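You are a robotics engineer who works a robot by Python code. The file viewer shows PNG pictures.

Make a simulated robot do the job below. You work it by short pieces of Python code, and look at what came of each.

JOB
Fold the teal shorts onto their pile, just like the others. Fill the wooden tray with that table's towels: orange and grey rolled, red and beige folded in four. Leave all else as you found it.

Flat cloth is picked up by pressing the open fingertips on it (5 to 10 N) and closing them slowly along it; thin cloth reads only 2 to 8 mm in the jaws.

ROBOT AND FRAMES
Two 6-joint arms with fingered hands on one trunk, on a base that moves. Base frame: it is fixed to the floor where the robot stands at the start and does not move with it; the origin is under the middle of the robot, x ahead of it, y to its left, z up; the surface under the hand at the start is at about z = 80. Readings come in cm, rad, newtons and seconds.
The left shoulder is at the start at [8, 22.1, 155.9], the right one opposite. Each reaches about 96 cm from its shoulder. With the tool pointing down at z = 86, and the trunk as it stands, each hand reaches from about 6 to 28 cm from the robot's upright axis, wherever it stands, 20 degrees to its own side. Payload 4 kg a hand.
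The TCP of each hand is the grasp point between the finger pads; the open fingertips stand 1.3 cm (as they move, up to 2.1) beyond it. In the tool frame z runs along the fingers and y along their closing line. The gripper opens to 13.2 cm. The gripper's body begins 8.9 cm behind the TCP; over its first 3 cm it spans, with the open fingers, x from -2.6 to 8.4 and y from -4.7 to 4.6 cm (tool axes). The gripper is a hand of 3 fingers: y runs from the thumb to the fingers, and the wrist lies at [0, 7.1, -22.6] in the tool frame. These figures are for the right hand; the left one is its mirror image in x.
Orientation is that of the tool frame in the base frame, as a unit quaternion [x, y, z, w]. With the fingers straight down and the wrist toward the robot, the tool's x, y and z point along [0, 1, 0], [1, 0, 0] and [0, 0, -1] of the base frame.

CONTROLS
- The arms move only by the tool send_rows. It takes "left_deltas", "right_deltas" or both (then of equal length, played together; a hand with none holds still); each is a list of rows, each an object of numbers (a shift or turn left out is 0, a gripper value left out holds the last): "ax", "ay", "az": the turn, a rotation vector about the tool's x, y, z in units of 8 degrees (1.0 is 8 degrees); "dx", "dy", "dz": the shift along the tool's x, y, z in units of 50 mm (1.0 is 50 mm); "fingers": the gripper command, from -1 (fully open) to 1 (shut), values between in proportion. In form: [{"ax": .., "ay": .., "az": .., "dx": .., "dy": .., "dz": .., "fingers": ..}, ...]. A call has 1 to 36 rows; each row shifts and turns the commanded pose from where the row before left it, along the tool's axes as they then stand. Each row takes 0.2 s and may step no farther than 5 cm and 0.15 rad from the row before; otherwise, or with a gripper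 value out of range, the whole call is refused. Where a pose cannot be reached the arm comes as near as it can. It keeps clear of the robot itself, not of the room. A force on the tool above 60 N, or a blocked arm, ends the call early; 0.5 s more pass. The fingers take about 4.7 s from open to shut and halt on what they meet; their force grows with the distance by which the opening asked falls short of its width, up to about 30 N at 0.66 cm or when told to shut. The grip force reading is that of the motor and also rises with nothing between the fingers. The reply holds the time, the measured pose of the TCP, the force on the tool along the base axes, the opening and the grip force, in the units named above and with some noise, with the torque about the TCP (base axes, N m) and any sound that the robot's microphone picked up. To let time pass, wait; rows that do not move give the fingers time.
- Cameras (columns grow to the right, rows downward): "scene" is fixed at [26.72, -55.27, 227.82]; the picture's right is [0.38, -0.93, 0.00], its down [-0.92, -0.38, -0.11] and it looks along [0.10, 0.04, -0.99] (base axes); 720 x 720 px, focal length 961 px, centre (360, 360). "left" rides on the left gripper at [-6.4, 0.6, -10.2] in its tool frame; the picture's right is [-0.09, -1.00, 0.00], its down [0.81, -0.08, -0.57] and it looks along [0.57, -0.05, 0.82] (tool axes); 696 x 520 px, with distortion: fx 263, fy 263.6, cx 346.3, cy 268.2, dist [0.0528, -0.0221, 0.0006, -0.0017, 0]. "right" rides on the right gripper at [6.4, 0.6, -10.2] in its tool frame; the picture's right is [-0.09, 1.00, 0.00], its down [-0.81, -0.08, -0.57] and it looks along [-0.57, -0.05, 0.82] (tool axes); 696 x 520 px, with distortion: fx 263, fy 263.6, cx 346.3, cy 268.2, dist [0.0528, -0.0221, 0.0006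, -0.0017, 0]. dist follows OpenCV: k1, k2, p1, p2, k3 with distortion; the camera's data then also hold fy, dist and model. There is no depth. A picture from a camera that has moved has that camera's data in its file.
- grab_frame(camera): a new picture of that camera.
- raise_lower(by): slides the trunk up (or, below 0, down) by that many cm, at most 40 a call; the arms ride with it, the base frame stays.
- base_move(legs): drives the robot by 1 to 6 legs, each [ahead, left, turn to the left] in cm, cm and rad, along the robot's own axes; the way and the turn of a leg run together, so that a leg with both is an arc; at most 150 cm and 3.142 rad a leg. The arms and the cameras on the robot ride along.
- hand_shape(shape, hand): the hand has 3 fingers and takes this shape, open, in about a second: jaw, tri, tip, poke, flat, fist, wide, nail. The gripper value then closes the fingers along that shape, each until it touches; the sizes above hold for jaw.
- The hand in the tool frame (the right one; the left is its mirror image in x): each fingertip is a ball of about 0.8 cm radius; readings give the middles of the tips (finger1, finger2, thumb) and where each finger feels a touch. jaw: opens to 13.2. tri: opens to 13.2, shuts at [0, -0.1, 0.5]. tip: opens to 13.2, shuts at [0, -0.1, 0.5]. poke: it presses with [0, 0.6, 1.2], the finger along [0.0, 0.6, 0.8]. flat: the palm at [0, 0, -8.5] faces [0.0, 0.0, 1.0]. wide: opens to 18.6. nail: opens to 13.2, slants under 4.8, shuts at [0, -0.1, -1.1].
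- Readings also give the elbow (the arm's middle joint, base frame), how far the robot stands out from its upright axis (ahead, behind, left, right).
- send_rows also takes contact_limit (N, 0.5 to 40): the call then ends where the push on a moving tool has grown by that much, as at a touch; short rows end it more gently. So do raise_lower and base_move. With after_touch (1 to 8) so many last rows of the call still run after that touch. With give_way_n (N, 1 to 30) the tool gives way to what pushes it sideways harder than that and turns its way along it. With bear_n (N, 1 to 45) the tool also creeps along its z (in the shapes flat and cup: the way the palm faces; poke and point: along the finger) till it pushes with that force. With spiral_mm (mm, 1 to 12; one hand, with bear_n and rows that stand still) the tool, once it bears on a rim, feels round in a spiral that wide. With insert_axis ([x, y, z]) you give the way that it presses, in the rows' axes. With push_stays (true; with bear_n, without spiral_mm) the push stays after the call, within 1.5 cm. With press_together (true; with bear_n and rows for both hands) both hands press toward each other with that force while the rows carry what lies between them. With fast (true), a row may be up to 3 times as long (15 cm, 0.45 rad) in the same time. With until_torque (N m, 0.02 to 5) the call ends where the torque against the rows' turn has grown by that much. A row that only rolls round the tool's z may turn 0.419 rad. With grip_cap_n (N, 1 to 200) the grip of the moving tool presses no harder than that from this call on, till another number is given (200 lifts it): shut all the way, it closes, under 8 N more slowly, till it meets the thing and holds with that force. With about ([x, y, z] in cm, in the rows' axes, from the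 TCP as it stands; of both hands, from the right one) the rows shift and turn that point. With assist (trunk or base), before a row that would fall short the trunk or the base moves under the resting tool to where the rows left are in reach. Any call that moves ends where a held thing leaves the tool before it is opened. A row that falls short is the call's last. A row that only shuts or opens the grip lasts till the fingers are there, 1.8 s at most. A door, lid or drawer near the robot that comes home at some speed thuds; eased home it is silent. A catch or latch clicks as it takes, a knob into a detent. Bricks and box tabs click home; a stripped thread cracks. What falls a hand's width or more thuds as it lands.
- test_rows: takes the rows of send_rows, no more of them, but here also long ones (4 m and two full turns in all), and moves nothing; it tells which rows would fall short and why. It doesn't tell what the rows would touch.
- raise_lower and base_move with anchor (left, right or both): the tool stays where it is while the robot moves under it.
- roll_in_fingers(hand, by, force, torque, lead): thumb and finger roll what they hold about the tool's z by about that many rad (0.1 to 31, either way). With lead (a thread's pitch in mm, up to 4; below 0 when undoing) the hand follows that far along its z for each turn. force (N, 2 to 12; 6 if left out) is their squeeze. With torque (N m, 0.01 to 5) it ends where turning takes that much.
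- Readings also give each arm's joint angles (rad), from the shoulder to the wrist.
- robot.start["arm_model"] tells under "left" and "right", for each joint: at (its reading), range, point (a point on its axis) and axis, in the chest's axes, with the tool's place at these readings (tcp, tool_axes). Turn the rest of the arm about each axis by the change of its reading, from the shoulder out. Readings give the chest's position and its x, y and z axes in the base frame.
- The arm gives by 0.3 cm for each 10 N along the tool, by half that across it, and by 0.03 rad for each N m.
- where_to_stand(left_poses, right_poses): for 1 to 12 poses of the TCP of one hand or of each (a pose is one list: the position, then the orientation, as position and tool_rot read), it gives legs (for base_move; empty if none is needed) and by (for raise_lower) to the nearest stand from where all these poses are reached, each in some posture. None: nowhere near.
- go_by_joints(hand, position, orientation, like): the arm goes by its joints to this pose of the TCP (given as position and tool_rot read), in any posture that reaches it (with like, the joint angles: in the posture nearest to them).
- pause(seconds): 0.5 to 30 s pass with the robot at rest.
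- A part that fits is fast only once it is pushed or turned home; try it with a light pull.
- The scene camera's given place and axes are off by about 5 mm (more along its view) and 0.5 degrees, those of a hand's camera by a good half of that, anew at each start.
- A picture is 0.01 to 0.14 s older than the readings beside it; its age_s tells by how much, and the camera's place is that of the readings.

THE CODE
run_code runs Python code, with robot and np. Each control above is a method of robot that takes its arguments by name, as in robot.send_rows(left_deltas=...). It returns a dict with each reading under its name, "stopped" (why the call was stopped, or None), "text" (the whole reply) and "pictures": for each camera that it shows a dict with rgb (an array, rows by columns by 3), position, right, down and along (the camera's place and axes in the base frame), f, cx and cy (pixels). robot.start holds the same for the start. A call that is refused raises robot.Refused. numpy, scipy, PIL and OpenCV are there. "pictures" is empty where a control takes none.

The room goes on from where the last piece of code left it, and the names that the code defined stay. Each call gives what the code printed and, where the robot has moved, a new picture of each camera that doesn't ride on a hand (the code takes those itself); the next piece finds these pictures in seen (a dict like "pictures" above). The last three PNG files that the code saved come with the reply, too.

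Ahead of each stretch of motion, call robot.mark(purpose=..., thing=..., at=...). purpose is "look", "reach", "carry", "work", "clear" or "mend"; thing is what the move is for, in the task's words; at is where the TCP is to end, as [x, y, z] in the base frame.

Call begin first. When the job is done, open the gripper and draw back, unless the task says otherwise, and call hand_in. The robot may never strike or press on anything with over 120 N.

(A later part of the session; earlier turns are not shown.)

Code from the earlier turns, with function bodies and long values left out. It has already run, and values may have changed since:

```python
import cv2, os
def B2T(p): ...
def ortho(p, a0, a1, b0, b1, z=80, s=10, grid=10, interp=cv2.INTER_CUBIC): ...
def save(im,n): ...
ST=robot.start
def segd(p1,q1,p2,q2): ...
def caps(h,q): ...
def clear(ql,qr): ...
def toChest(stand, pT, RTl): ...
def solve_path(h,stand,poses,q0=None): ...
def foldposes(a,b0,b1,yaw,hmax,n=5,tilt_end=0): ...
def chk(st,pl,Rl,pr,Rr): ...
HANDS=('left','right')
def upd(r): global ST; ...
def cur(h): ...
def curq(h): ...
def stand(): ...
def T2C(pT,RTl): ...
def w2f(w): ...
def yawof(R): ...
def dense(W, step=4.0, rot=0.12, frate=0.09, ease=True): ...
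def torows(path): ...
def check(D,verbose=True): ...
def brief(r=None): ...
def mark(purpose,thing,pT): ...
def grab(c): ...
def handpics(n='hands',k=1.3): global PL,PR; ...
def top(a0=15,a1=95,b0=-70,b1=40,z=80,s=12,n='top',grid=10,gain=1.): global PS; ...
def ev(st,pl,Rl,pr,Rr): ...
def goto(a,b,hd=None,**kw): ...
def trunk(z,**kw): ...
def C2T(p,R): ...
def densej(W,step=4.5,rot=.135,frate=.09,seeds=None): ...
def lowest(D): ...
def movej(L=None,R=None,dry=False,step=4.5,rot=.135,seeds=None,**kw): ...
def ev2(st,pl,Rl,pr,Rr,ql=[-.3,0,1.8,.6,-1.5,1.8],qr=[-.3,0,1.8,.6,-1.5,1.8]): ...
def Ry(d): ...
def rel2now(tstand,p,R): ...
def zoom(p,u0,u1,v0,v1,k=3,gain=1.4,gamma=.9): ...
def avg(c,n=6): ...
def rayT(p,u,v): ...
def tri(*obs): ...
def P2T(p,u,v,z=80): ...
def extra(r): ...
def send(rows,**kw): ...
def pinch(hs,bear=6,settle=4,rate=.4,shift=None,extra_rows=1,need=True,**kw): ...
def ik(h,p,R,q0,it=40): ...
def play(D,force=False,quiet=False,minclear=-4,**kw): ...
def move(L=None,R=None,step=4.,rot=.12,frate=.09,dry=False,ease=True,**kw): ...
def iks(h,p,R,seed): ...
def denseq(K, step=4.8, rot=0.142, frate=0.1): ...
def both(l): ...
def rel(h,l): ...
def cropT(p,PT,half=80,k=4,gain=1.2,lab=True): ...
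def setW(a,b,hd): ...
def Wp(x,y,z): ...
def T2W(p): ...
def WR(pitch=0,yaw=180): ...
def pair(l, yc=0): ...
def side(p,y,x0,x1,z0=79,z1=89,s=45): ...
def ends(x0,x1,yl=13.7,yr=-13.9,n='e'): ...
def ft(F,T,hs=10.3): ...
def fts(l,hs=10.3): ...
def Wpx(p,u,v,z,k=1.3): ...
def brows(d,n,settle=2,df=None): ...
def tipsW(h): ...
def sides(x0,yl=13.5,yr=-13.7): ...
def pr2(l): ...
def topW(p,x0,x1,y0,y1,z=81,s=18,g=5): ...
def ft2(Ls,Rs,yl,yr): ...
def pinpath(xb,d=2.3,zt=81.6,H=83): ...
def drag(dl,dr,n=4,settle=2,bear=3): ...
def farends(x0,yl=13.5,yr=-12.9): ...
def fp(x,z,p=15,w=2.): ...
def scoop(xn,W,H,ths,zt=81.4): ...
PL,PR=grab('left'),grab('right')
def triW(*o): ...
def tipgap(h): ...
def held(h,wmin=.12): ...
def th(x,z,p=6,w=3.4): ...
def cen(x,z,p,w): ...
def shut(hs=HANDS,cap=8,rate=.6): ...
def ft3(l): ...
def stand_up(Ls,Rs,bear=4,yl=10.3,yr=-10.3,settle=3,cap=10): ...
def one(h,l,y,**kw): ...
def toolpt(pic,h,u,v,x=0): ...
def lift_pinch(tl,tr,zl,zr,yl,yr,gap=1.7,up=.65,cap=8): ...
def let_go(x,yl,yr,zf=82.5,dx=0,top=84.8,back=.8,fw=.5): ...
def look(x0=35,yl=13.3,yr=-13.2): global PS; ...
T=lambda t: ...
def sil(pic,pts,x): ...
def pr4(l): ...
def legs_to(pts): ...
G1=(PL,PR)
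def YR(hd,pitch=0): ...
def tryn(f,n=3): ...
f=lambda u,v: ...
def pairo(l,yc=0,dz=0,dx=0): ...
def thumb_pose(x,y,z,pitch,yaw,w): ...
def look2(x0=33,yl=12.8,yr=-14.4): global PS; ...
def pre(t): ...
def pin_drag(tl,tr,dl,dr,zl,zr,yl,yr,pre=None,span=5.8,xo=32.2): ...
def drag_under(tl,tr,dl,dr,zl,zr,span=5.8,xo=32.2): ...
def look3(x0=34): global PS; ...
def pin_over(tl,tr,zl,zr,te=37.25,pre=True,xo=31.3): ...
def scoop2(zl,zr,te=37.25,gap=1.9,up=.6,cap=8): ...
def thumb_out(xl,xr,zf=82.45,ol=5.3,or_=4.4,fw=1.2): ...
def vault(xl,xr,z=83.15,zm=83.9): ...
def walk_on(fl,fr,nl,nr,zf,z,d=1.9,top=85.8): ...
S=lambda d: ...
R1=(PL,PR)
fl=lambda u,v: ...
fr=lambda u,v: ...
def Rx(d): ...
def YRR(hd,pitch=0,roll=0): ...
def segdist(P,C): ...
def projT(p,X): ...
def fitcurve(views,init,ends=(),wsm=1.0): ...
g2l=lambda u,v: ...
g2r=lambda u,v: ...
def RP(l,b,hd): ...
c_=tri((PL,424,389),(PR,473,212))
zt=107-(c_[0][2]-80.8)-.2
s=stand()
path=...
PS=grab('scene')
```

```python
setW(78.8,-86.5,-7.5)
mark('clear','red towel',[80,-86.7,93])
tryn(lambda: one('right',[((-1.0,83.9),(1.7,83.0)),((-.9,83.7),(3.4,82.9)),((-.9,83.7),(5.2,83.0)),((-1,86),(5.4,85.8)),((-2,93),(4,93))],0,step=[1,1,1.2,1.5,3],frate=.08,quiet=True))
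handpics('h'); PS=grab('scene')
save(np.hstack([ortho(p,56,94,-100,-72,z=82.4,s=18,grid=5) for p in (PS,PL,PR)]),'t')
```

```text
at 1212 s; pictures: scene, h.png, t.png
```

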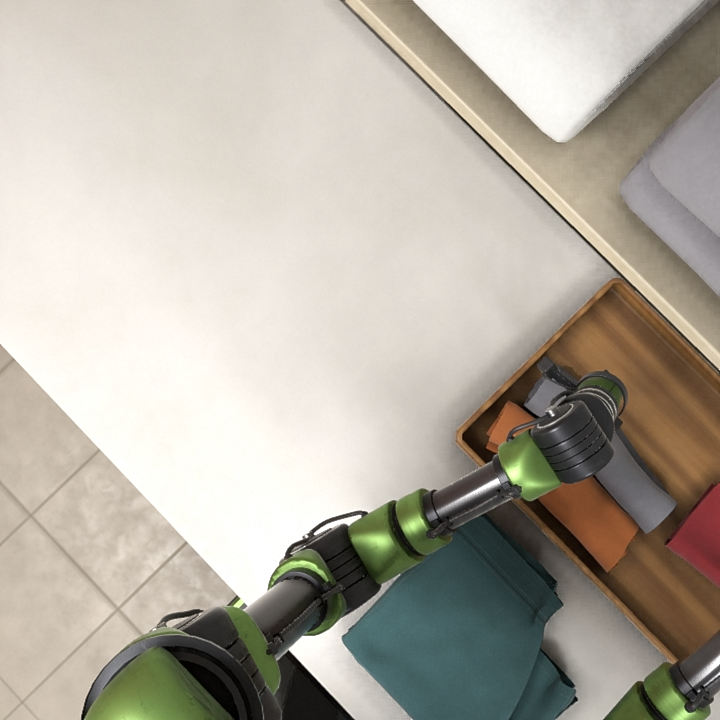

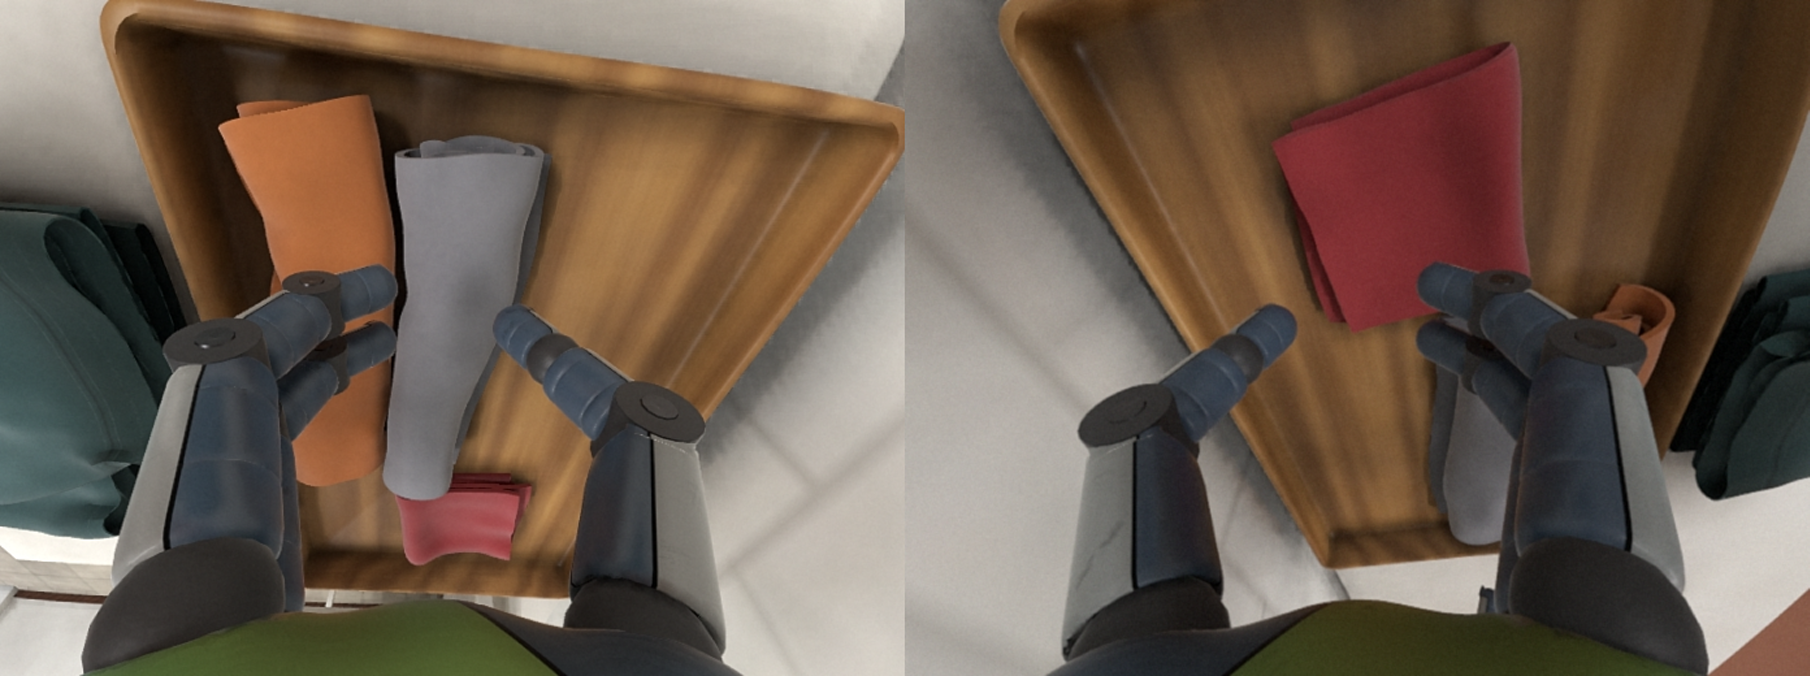

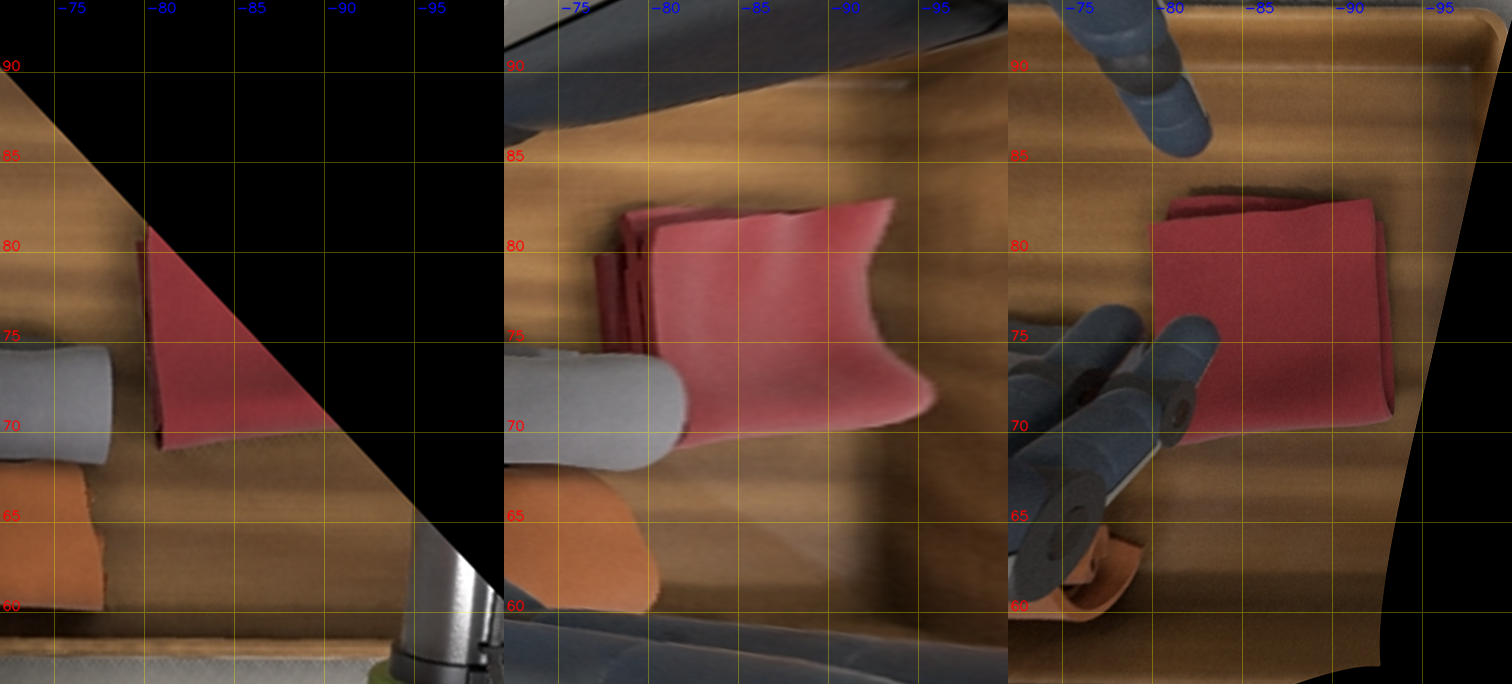

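```python
s=stand()
for h in HANDS:
  for ch in (140,136,133):
    o=[]
    for a,b,p,hd in ((76,-86.5,0,-8),(80,-86.5,0,-8),(83.5,-84,0,-10),(83.5,-65,0,-10),(83.5,-65,0,0)):
        r=solve_path(h,(s[0],s[1],s[2],ch),[(np.array([a,b,83.8]),YR(hd,p))],q0=curq(h)); o.append('%.2f q2 %.2f'%(r[1],r[0][0][2]) if r else '-')
    print(h,ch,o)
save(np.hstack([zoom(R1[1],0,230,0,270,3,1.3),zoom(G1[1],255,375,335,445,7,1.3)[:770].repeat(1,0) if False else cv2.resize(zoom(G1[1],255,375,335,445,7,1.3),(884,810))]),'z')
```

```text
left 140 ['0.45 q2 0.49', '-', '-', '0.06 q2 0.91', '0.32 q2 0.89']
left 136 ['0.57 q2 0.74', '-', '-', '0.04 q2 1.05', '0.28 q2 1.03']
left 133 ['0.52 q2 0.86', '0.48 q2 0.52', '-', '0.03 q2 1.14', '0.25 q2 1.12']
right 140 ['0.11 q2 1.46', '0.11 q2 1.29', '0.22 q2 1.10', '0.66 q2 0.75', '0.42 q2 0.80']
right 136 ['0.09 q2 1.56', '0.09 q2 1.40', '0.19 q2 1.22', '0.58 q2 0.92', '0.36 q2 0.96']
right 133 ['0.08 q2 1.63', '0.08 q2 1.47', '0.17 q2 1.30', '0.54 q2 1.01', '0.33 q2 1.05']
at 1212 s; pictures: z.png
```

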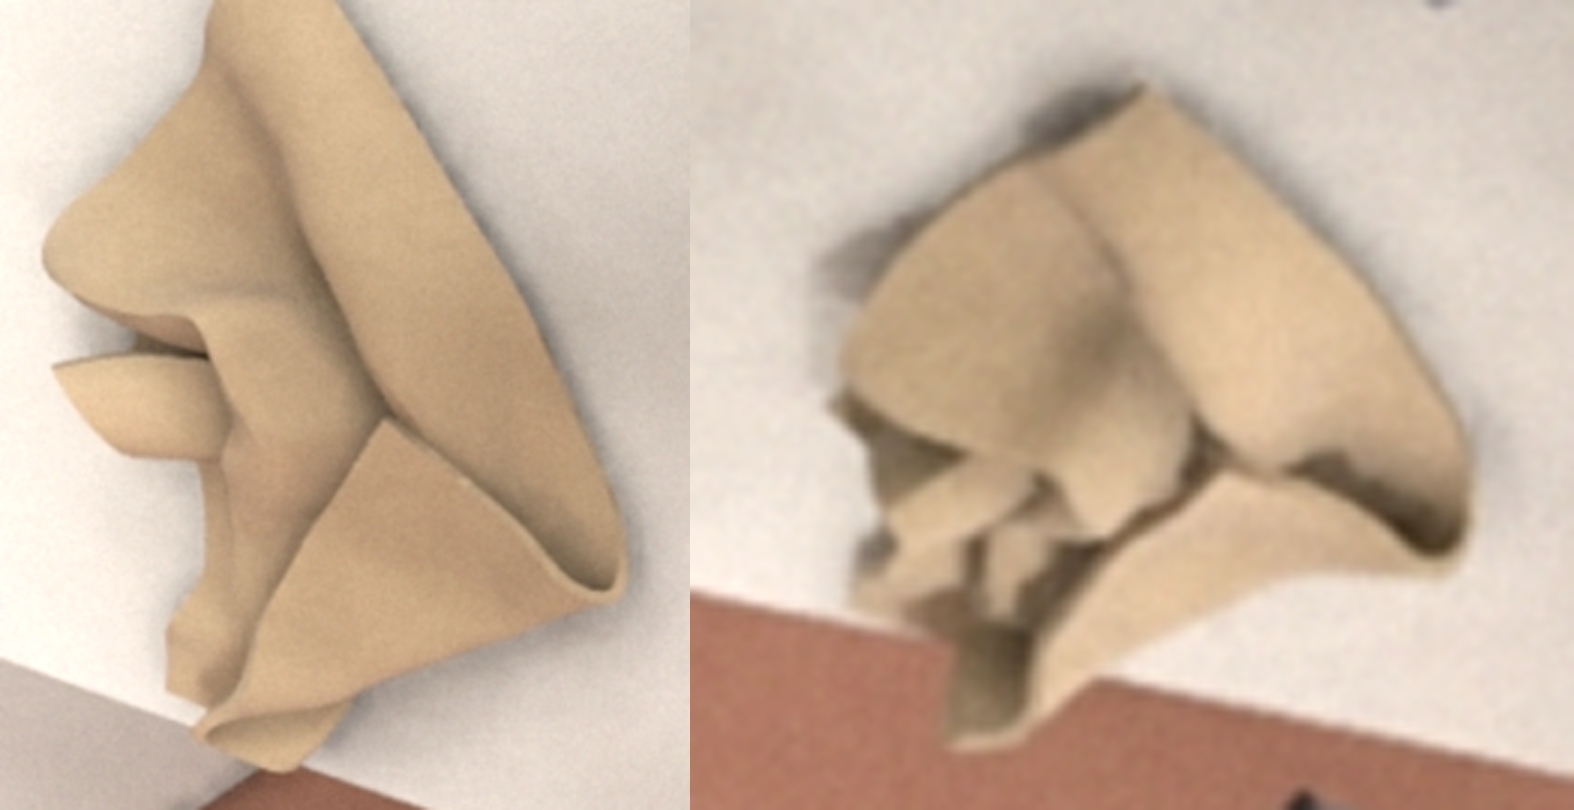

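```python
s=stand(); setW(s[0],s[1],s[2])
mark('reach','beige towel',[68,47,100])
move(**pair([(67,100,3,11,3.4)],yc=0),quiet=True)
legs_to([(2,-45,0),(3,27,27)])
handpics('h'); B1=(PL,PR)
save(np.hstack([ortho(PL,50,82,42,78,z=82,s=22,grid=5),ortho(PR,50,82,42,78,z=82,s=22,grid=5)]),'o')
save(np.hstack([zoom(PL,235,495,110,370,3.4,1.5),zoom(PR,225,485,110,370,3.4,1.5)]),'z')
```

```text
L [ 56.9  68.  100.1] yaw -152 z [ 0.05  0.03 -1.  ] w 3.28 g 0.1 F [ 0.4 -0.  -0.6] tipz [99.5 99.5 99.7]
R [ 67.1  48.6 100. ] yaw -153 z [ 0.05  0.02 -1.  ] w 3.31 g 0.1 F [-0.4 -0.4  0.9] tipz [99.3 99.3 99.8]
t 1220.0 stand [  2.5  27.7  27.6 140. ] stopped: None
at 1220 s; pictures: scene, h.png, o.png, z.png
```

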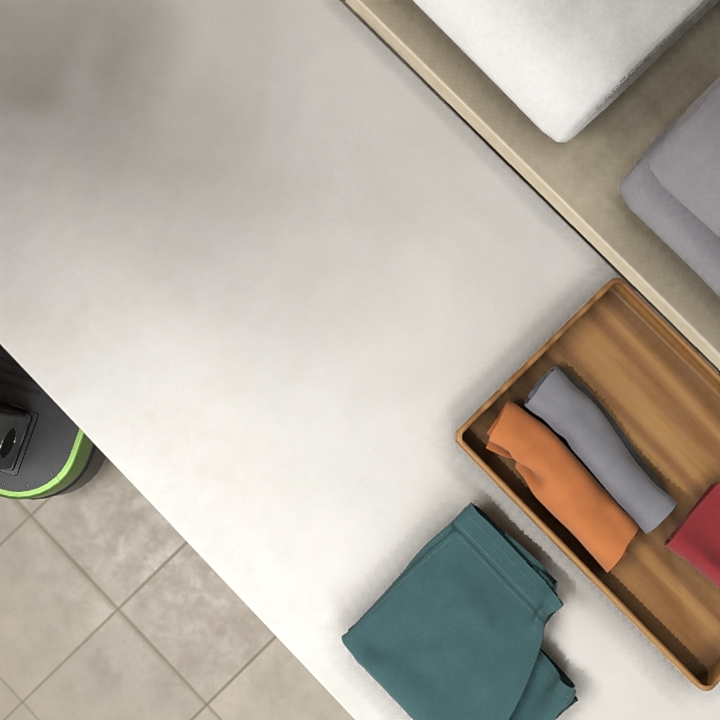

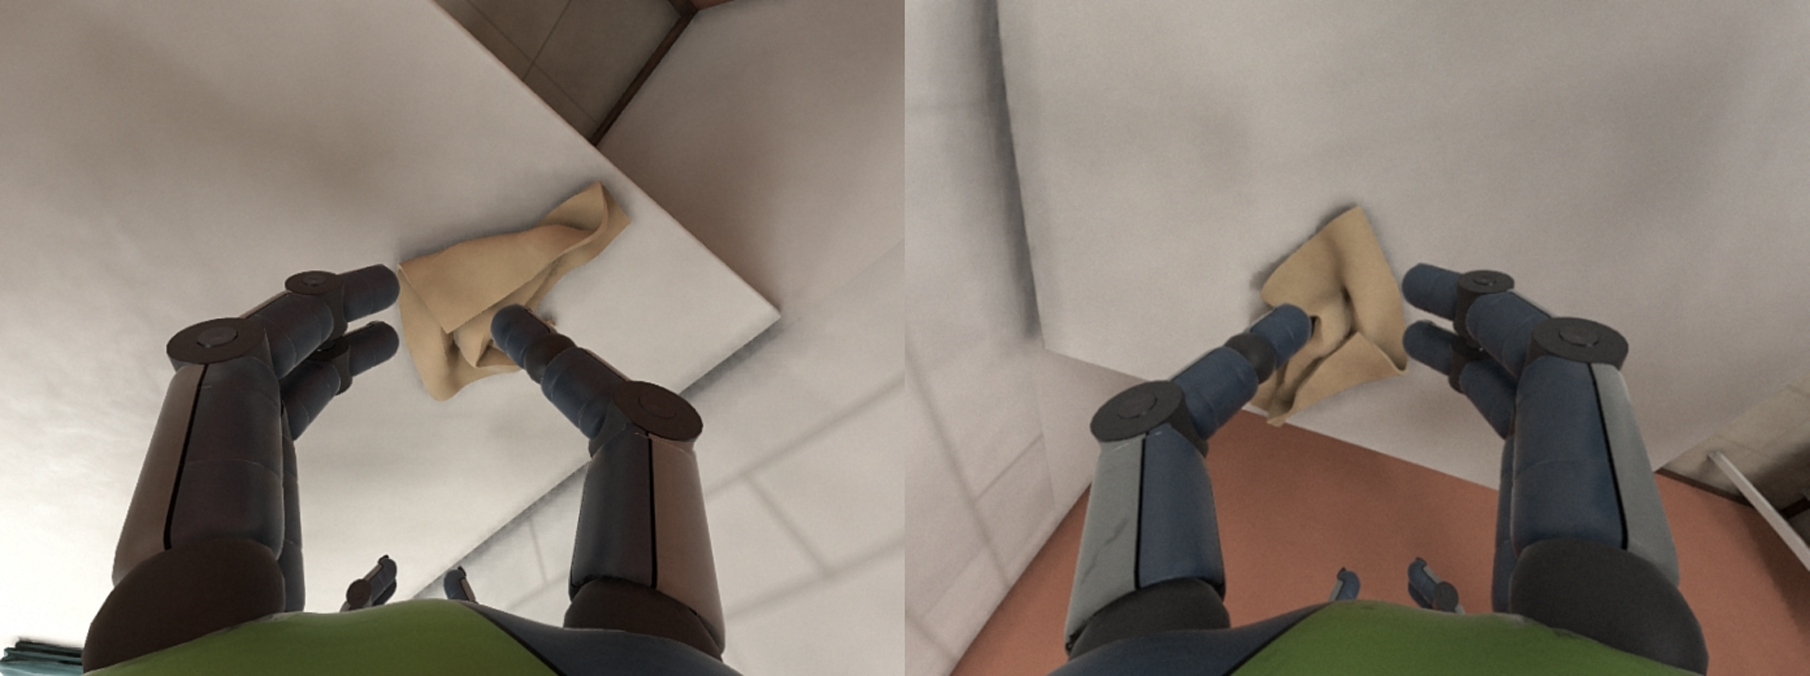

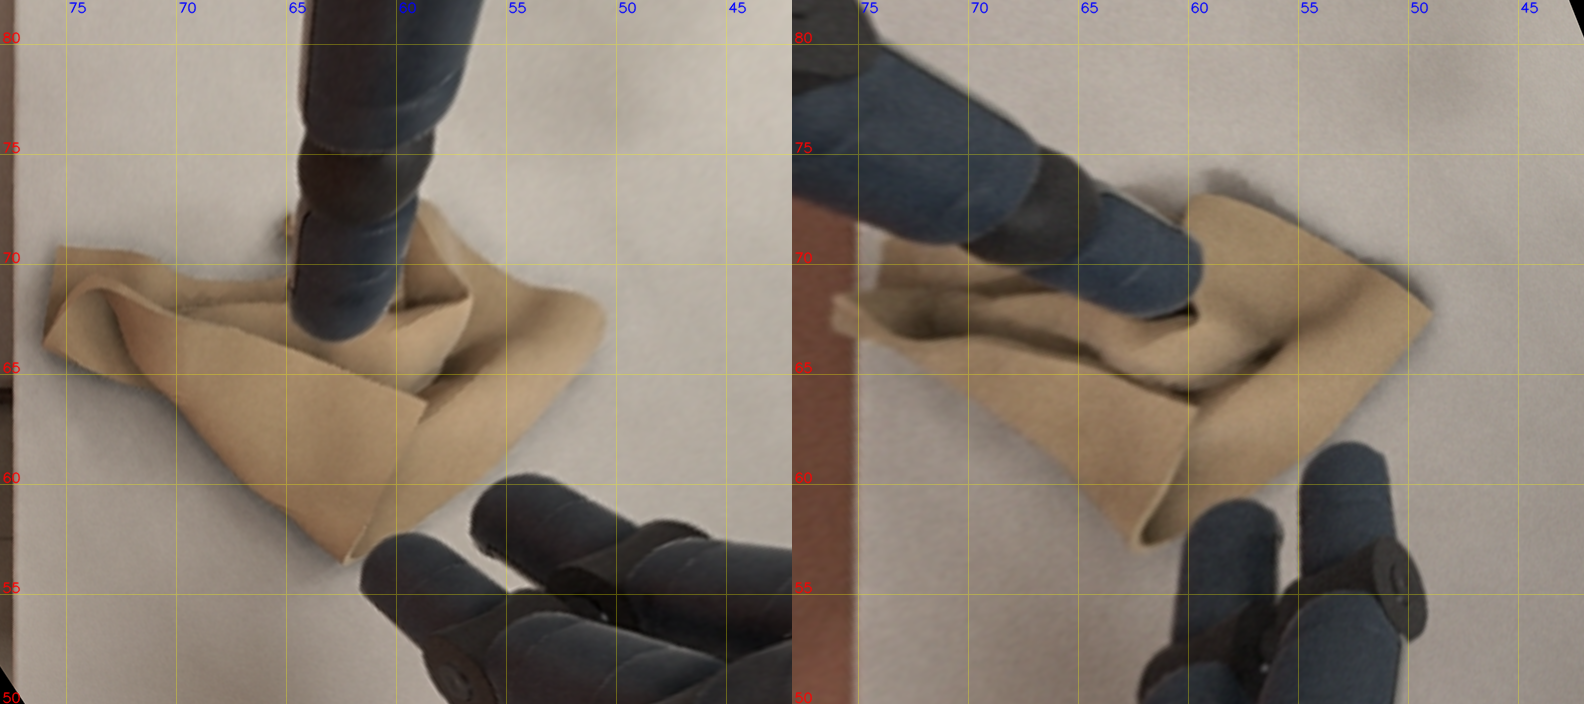

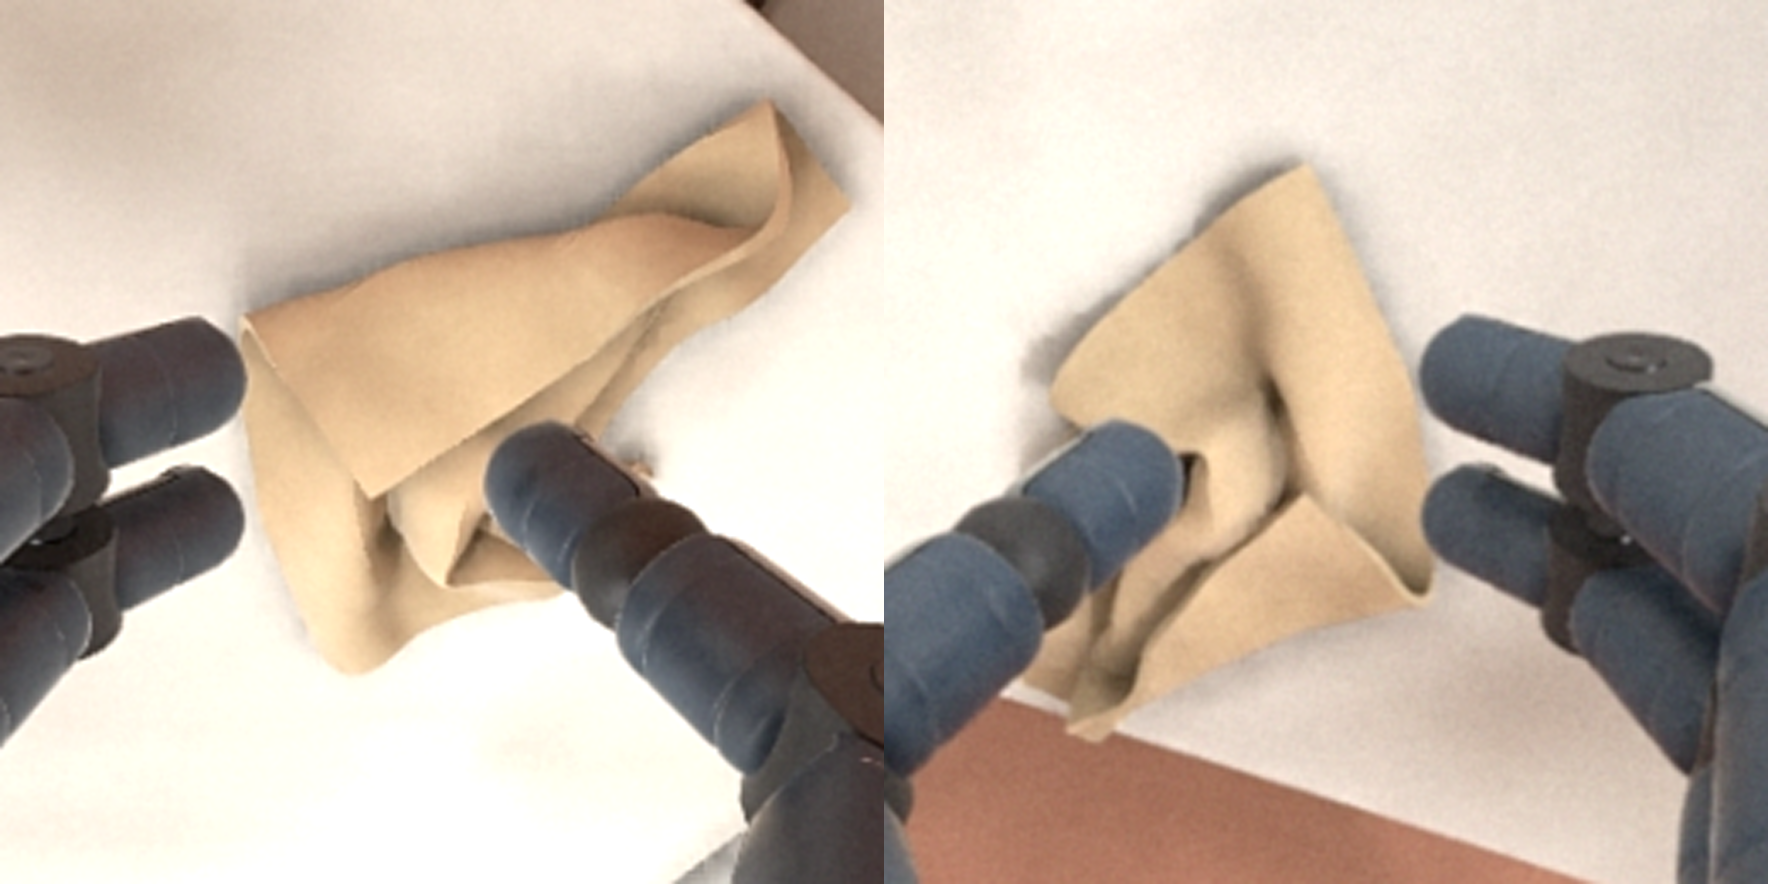

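```python
bl=lambda u,v:(235+u/3.4,110+v/3.4); br=lambda u,v:(225+(u-884)/3.4,110+v/3.4); rr=lambda u,v:(u/3,v/3)
print('A',tri((B1[0],*bl(371,497)),(B1[1],*br(1303,492)),(R1[1],*rr(385,418))))
print('kink',tri((B1[0],*bl(772,103)),(B1[1],*br(1100,742)),(R1[1],*rr(290,770))))
print('D',tri((B1[0],*bl(850,207)),(B1[1],*br(1022,678)),(R1[1],*rr(168,692))))
print('loop',tri((B1[0],*bl(245,318)),(B1[1],*br(1422,603)),(R1[1],*rr(612,598))))
print('B',tri((B1[1],*br(1307,165)),(G1[1],255+(1146-690)/7.37,335+85/7.37)))
HL=[bl(*p) for p in [(371,497),(450,450),(550,392),(620,335),(660,295),(720,265),(765,235),(785,195),(783,150),(772,103)]]
HR=[br(*p) for p in [(1303,492),(1260,535),(1205,575),(1165,625),(1140,660),(1135,695),(1110,712),(1070,730),(1100,742)]]
H1=[rr(*p) for p in [(385,418),(340,485),(300,545),(255,625),(240,680),(222,710),(200,728),(220,750),(290,770)]]
init=[(63.8,59.2,82.3),(64.8,62,82.6),(65.8,65,83),(66.7,68,83.3),(67.6,70.5,83.6),(68.3,72.5,84),(68,74.3,83.5),(66.5,75.8,82)]
cv,Ln=fitcurve([(B1[0],HL),(B1[1],HR),(R1[1],H1)],init,[(0,B1[0],HL[0]),(0,B1[1],HR[0]),(0,R1[1],H1[0]),(-1,B1[0],HL[-1]),(-1,R1[1],H1[-1])],.5)
for s_ in np.arange(0,Ln+1,2): print(s_,cv(min(s_,Ln)).round(1))
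save(np.hstack([zoom(B1[0],400,500,125,215,9,1.3),zoom(R1[1],40,140,180,270,9,1.3)]),'z')
```

```text
A (array([63.5, 59.1, 82.7]), [0.07, 0.08, 0.02])
kink (array([66.7, 76.1, 81.8]), [0.12, 0.21, 0.1])
D (array([71.5, 75.2, 80.7]), [0.24, 0.3, 0.14])
loop (array([56.7, 62.4, 81.8]), [0.22, 0.34, 0.15])
B (array([67.6, 49.4, 80. ]), [0.07, 0.07])
cost 8.954341670447816 len 19.53289532436768
0.0 [63.5 59.1 82.7]
2.0 [64.2 60.9 82.9]
4.0 [65.  62.8 82.8]
6.0 [65.7 64.6 82.8]
8.0 [66.4 66.5 83.1]
10.0 [66.6 68.4 83.7]
12.0 [66.6 70.3 84.2]
14.0 [67.5 72.  84.2]
16.0 [68.3 73.7 83.6]
18.0 [67.4 75.3 82.8]
20.0 [66.7 76.1 81.7]
at 1220 s; pictures: z.png
```

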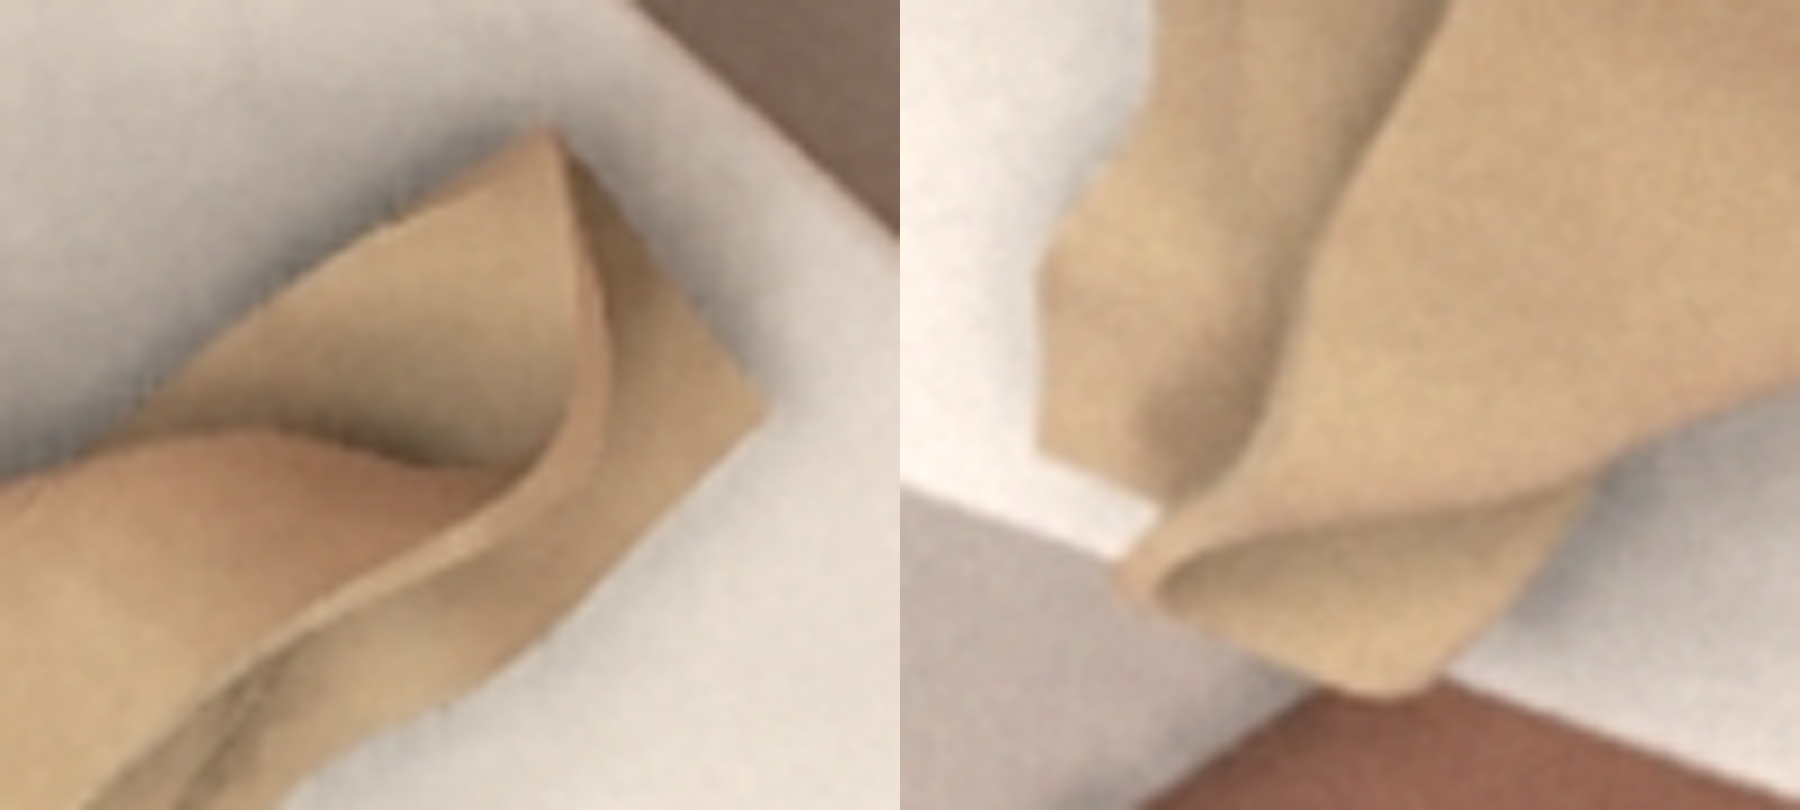

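```python
s=stand()
for ch in (140,135,131):
  for p in (0,-12,-24):
    o=[]
    for hd in (-20,-10,0,10):
        r=solve_path('right',(s[0],s[1],s[2],ch),[(np.array([64,62.5,83.0]),YR(hd,p))],q0=curq('right')); o.append('%.2f q2 %.2f'%(r[1],r[0][0][2]) if r else '-')
    print(ch,p,o)
for pl,hl in (([52,80,98],40),([56,84,98],45),([48,80,98],40)):
    print(pl,ev2((s[0],s[1],s[2],134),pl,YR(hl,0),[64,62.5,83],YR(-10,-12),curq('left'),curq('right')))
save(np.hstack([ortho(p,54,76,52,78,z=82.7,s=26,grid=2) for p in (B1[0],B1[1],R1[1])]),'o')
```

```text
140 0 ['-', '-', '0.37 q2 0.40', '0.53 q2 0.57']
140 -12 ['-', '-', '-', '-']
140 -24 ['-', '-', '-', '-']
135 0 ['0.43 q2 0.47', '0.60 q2 0.64', '0.72 q2 0.75', '0.75 q2 0.83']
135 -12 ['-', '-', '0.36 q2 0.39', '0.42 q2 0.46']
135 -24 ['-', '-', '-', '-']
131 0 ['0.61 q2 0.70', '0.68 q2 0.81', '0.75 q2 0.90', '0.69 q2 0.97']
131 -12 ['0.53 q2 0.57', '0.58 q2 0.62', '0.62 q2 0.66', '0.62 q2 0.69']
131 -24 ['-', '-', '-', '-']
[52, 80, 98] (7.9, 0.04, 0.38, [0.0, 0.55, 1.62, -0.14, -1.49, -2.96], [-0.4, 0.98, 0.42, -0.46, -1.18, -1.95])
[56, 84, 98] (9.7, 0.11, 0.38, [0.02, 0.69, 1.37, -0.19, -1.39, -2.89], [-0.4, 0.98, 0.42, -0.46, -1.18, -1.95])
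[48, 80, 98] (10.1, 0.0, 0.38, [0.04, 0.47, 1.76, -0.12, -1.55, -3.0], [-0.4, 0.98, 0.42, -0.46, -1.18, -1.95])
at 1220 s; pictures: none, as the robot has not moved
```

```python
save(np.hstack([ortho(p,54,74,53,77,z=82.7,s=24,grid=2) for p in (B1[0],B1[1],R1[1])])[:, :],'o')
save(np.hstack([zoom(B1[1],310,400,215,305,9,1.2),zoom(G1[1],300,365,380,430,12,1.2).repeat(1,0)[:600].tolist() and cv2.resize(zoom(G1[1],305,365,375,435,12,1.2),(810,810))]),'z')
print(B2T(G1[1]['position']),B2T(B1[1]['position']),B2T(B1[0]['position']),B2T(R1[1]['position']))
```

```text
[ 68.66294252  13.25023491 107.19      ] [ 68.9618483   42.48153928 110.14      ] [ 52.84630474  73.18700551 110.18      ] [ 47.72298645  45.56232615 110.26      ]
at 1220 s; pictures: o.png, z.png
```

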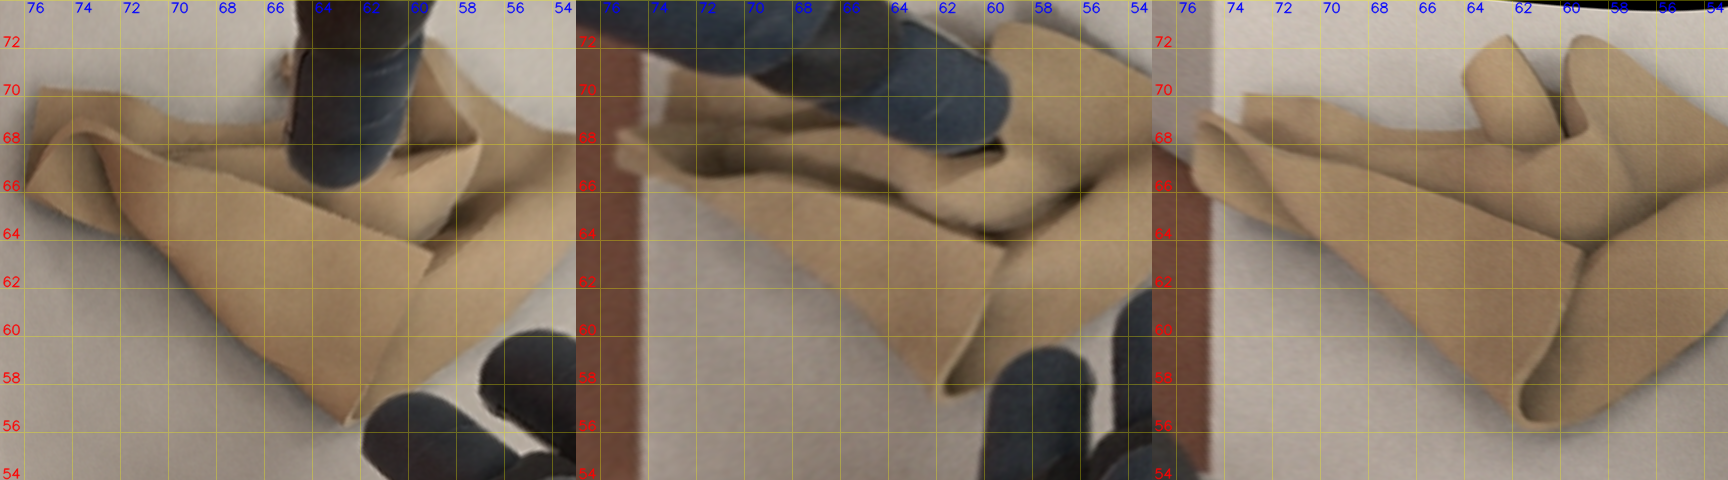

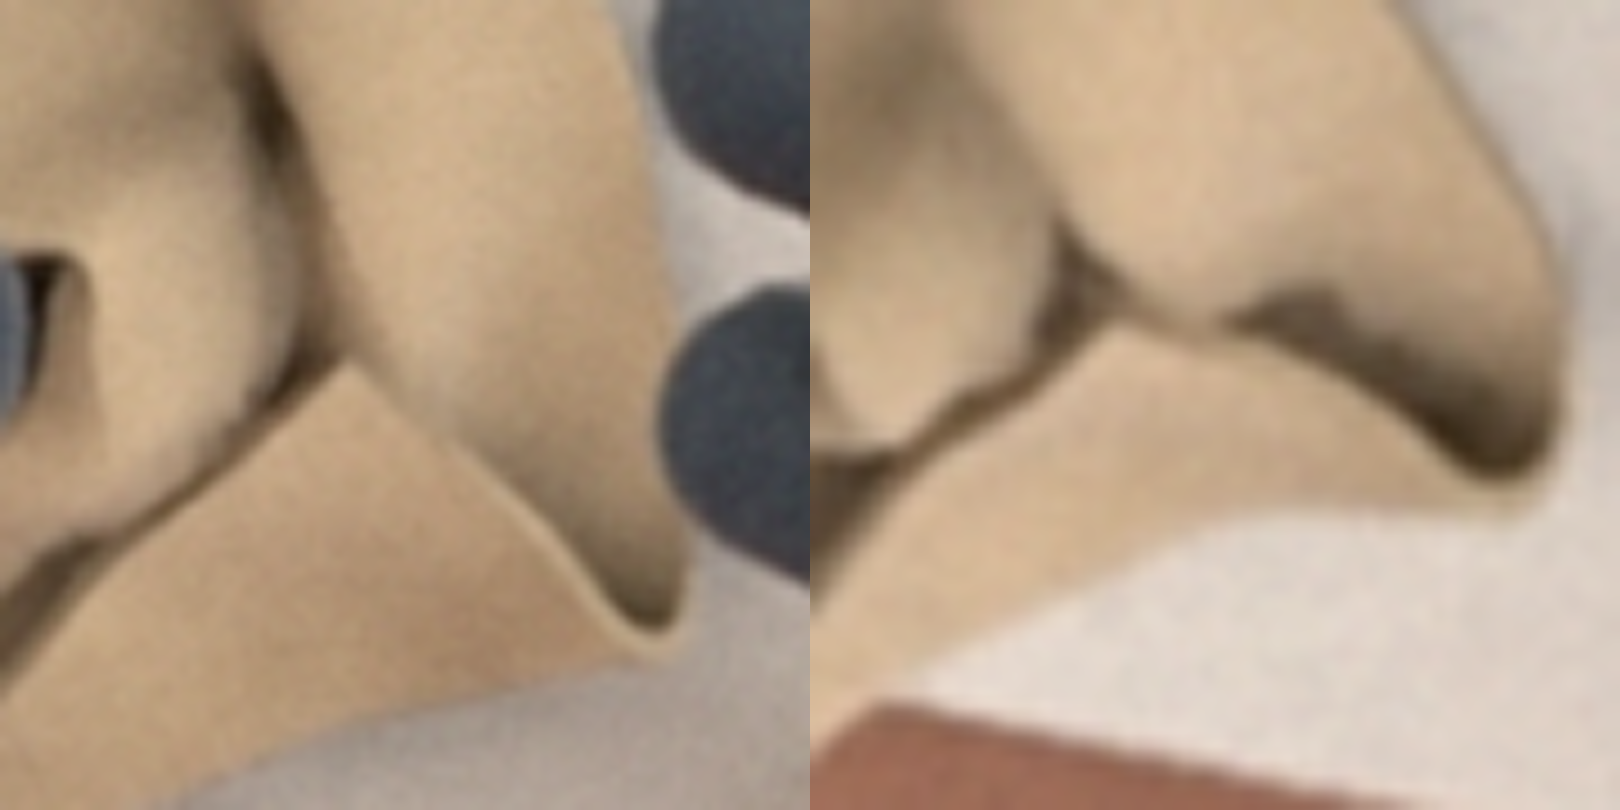

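```python
Bc=np.array([67.6,49.4,0]); eB=np.array([-.72,.69,0]); nB=np.array([.69,.72,0])
gB=Bc+3.1*eB+1.3*nB+[0,0,81.7]; print(gB)
for hd in (32,35,38):
    r=solve_path('right',stand(),[(gB,YR(hd,3))],q0=curq('right')); print(hd,'%.2f q2 %.2f'%(r[1],r[0][0][2]) if r else '-')
mark('reach','beige towel',gB)
move(R=[(gB+[0,0,3.5],YR(35,3),3.1)],step=3)
handpics('h'); B2=(PL,PR)
save(np.hstack([ortho(p,58,74,44,60,z=80.4,s=36,grid=2) for p in (B1[1],PR,PL)]),'o')
```

```text
[66.265 52.475 81.7  ]
32 0.12 q2 1.12
35 0.04 q2 1.12
38 -
8 rows {'right': 'err 0.00@0 marg 0.01 jump 0.07 zlink 108 q [-0.26, 0.44, 1.23, -0.1, -0.93, -2.99]'} clear 8.7@8
L [ 56.8  68.2 100. ] yaw -152 z [ 0.05  0.02 -1.  ] w 3.28 g 0.2 F [ 0.7 -0.4 -0.3] tipz [99.4 99.4 99.6]
R [66.3 52.7 85.2] yaw -145 z [ 0.04  0.03 -1.  ] w 3.24 g 0.0 F [-0.4 -0.4  1.5] tipz [84.4 84.6 84.9]
t 1222.1 stand [  2.5  27.7  27.6 140. ] stopped: None
at 1222 s; pictures: scene, h.png, o.png
```

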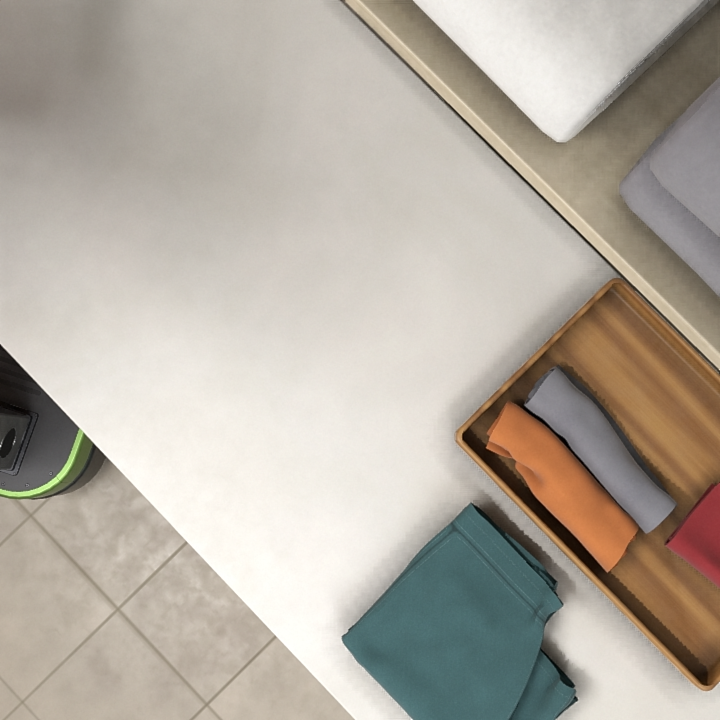

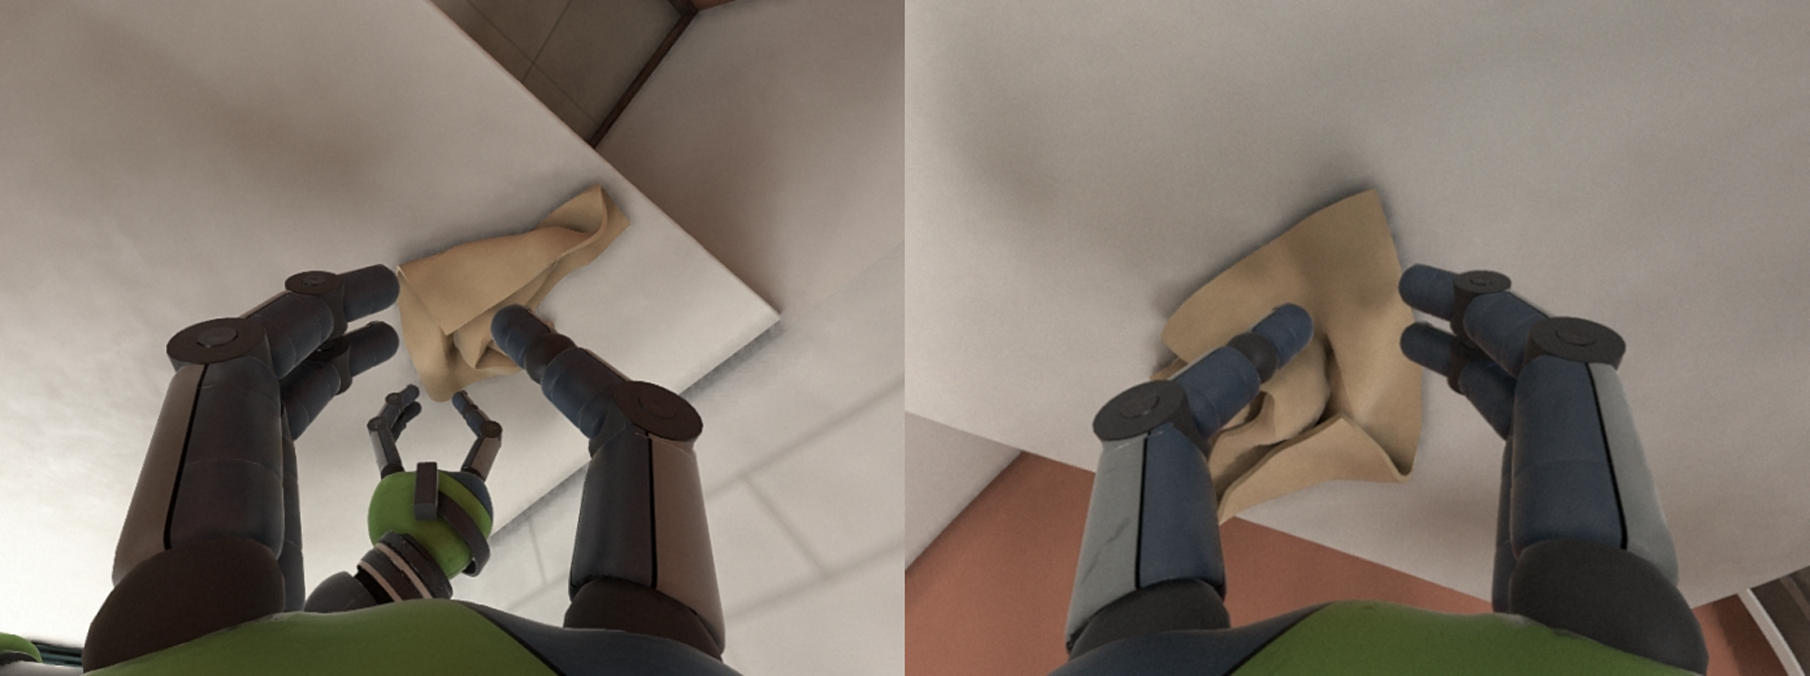

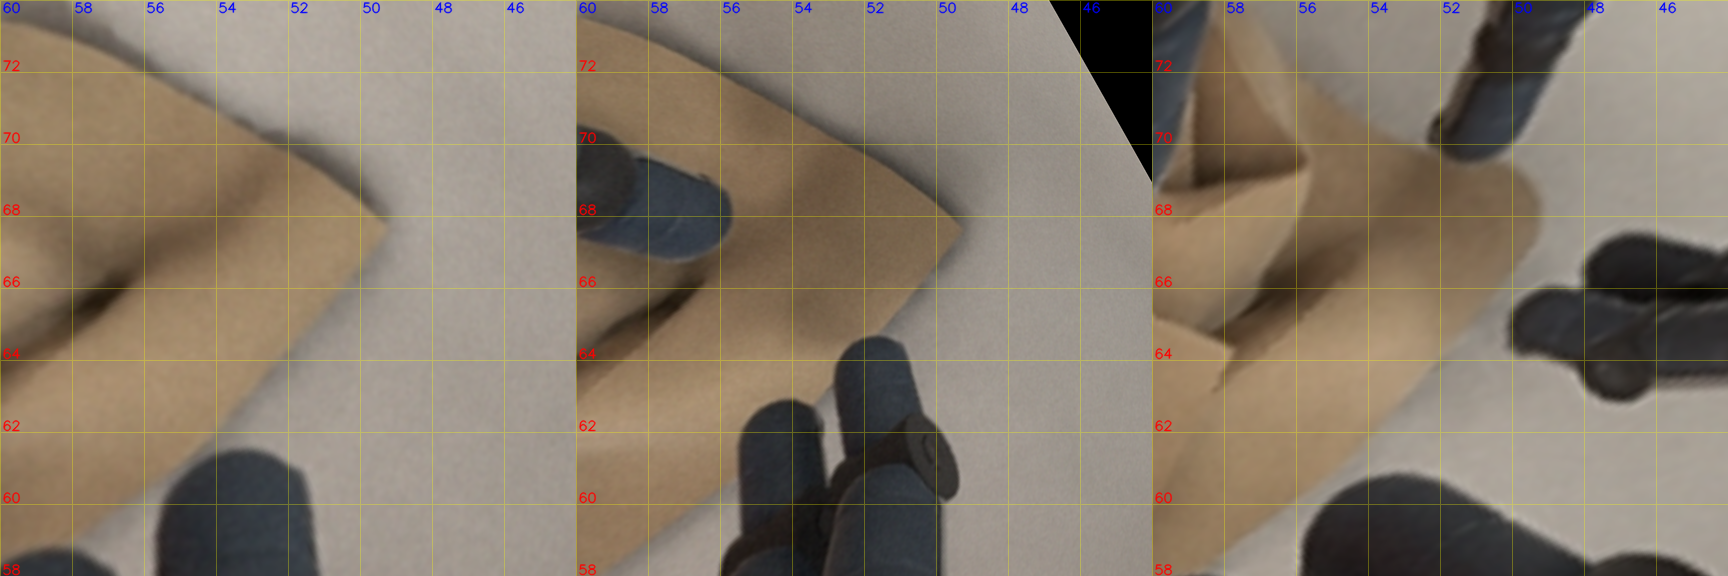

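```python
gB=np.array([65.9,52.15,81.7])
move(R=[(gB,YR(34.5,3),3.1)],step=1.5,quiet=True)
print(ST['right_wrist_force'])
tryn(lambda: pinch(['right'],bear=6,settle=4,need=False,grip_cap_n=12)); print(tipgap('right'))
handpics('h'); save(zoom(PR,230,450,150,370,4,1.5),'z')
```

```text
[-0.5, -0.1, 3.4]
L [ 56.8  68.2 100. ] yaw -152 z [ 0.05  0.02 -1.  ] w 3.28 g 0.0 F [ 0.6 -0.5 -0.5] tipz [99.4 99.4 99.7]
R [66.  52.1 81.3] yaw -145 z [ 0.05  0.03 -1.  ] w 1.05 g 12.2 F [-0.8 -0.4  7. ] tipz [80.8 81.  81.1]
t 1227.7 stand [  2.5  27.7  27.6 140. ] stopped: None
1.795
at 1228 s; pictures: scene, h.png, z.png
```

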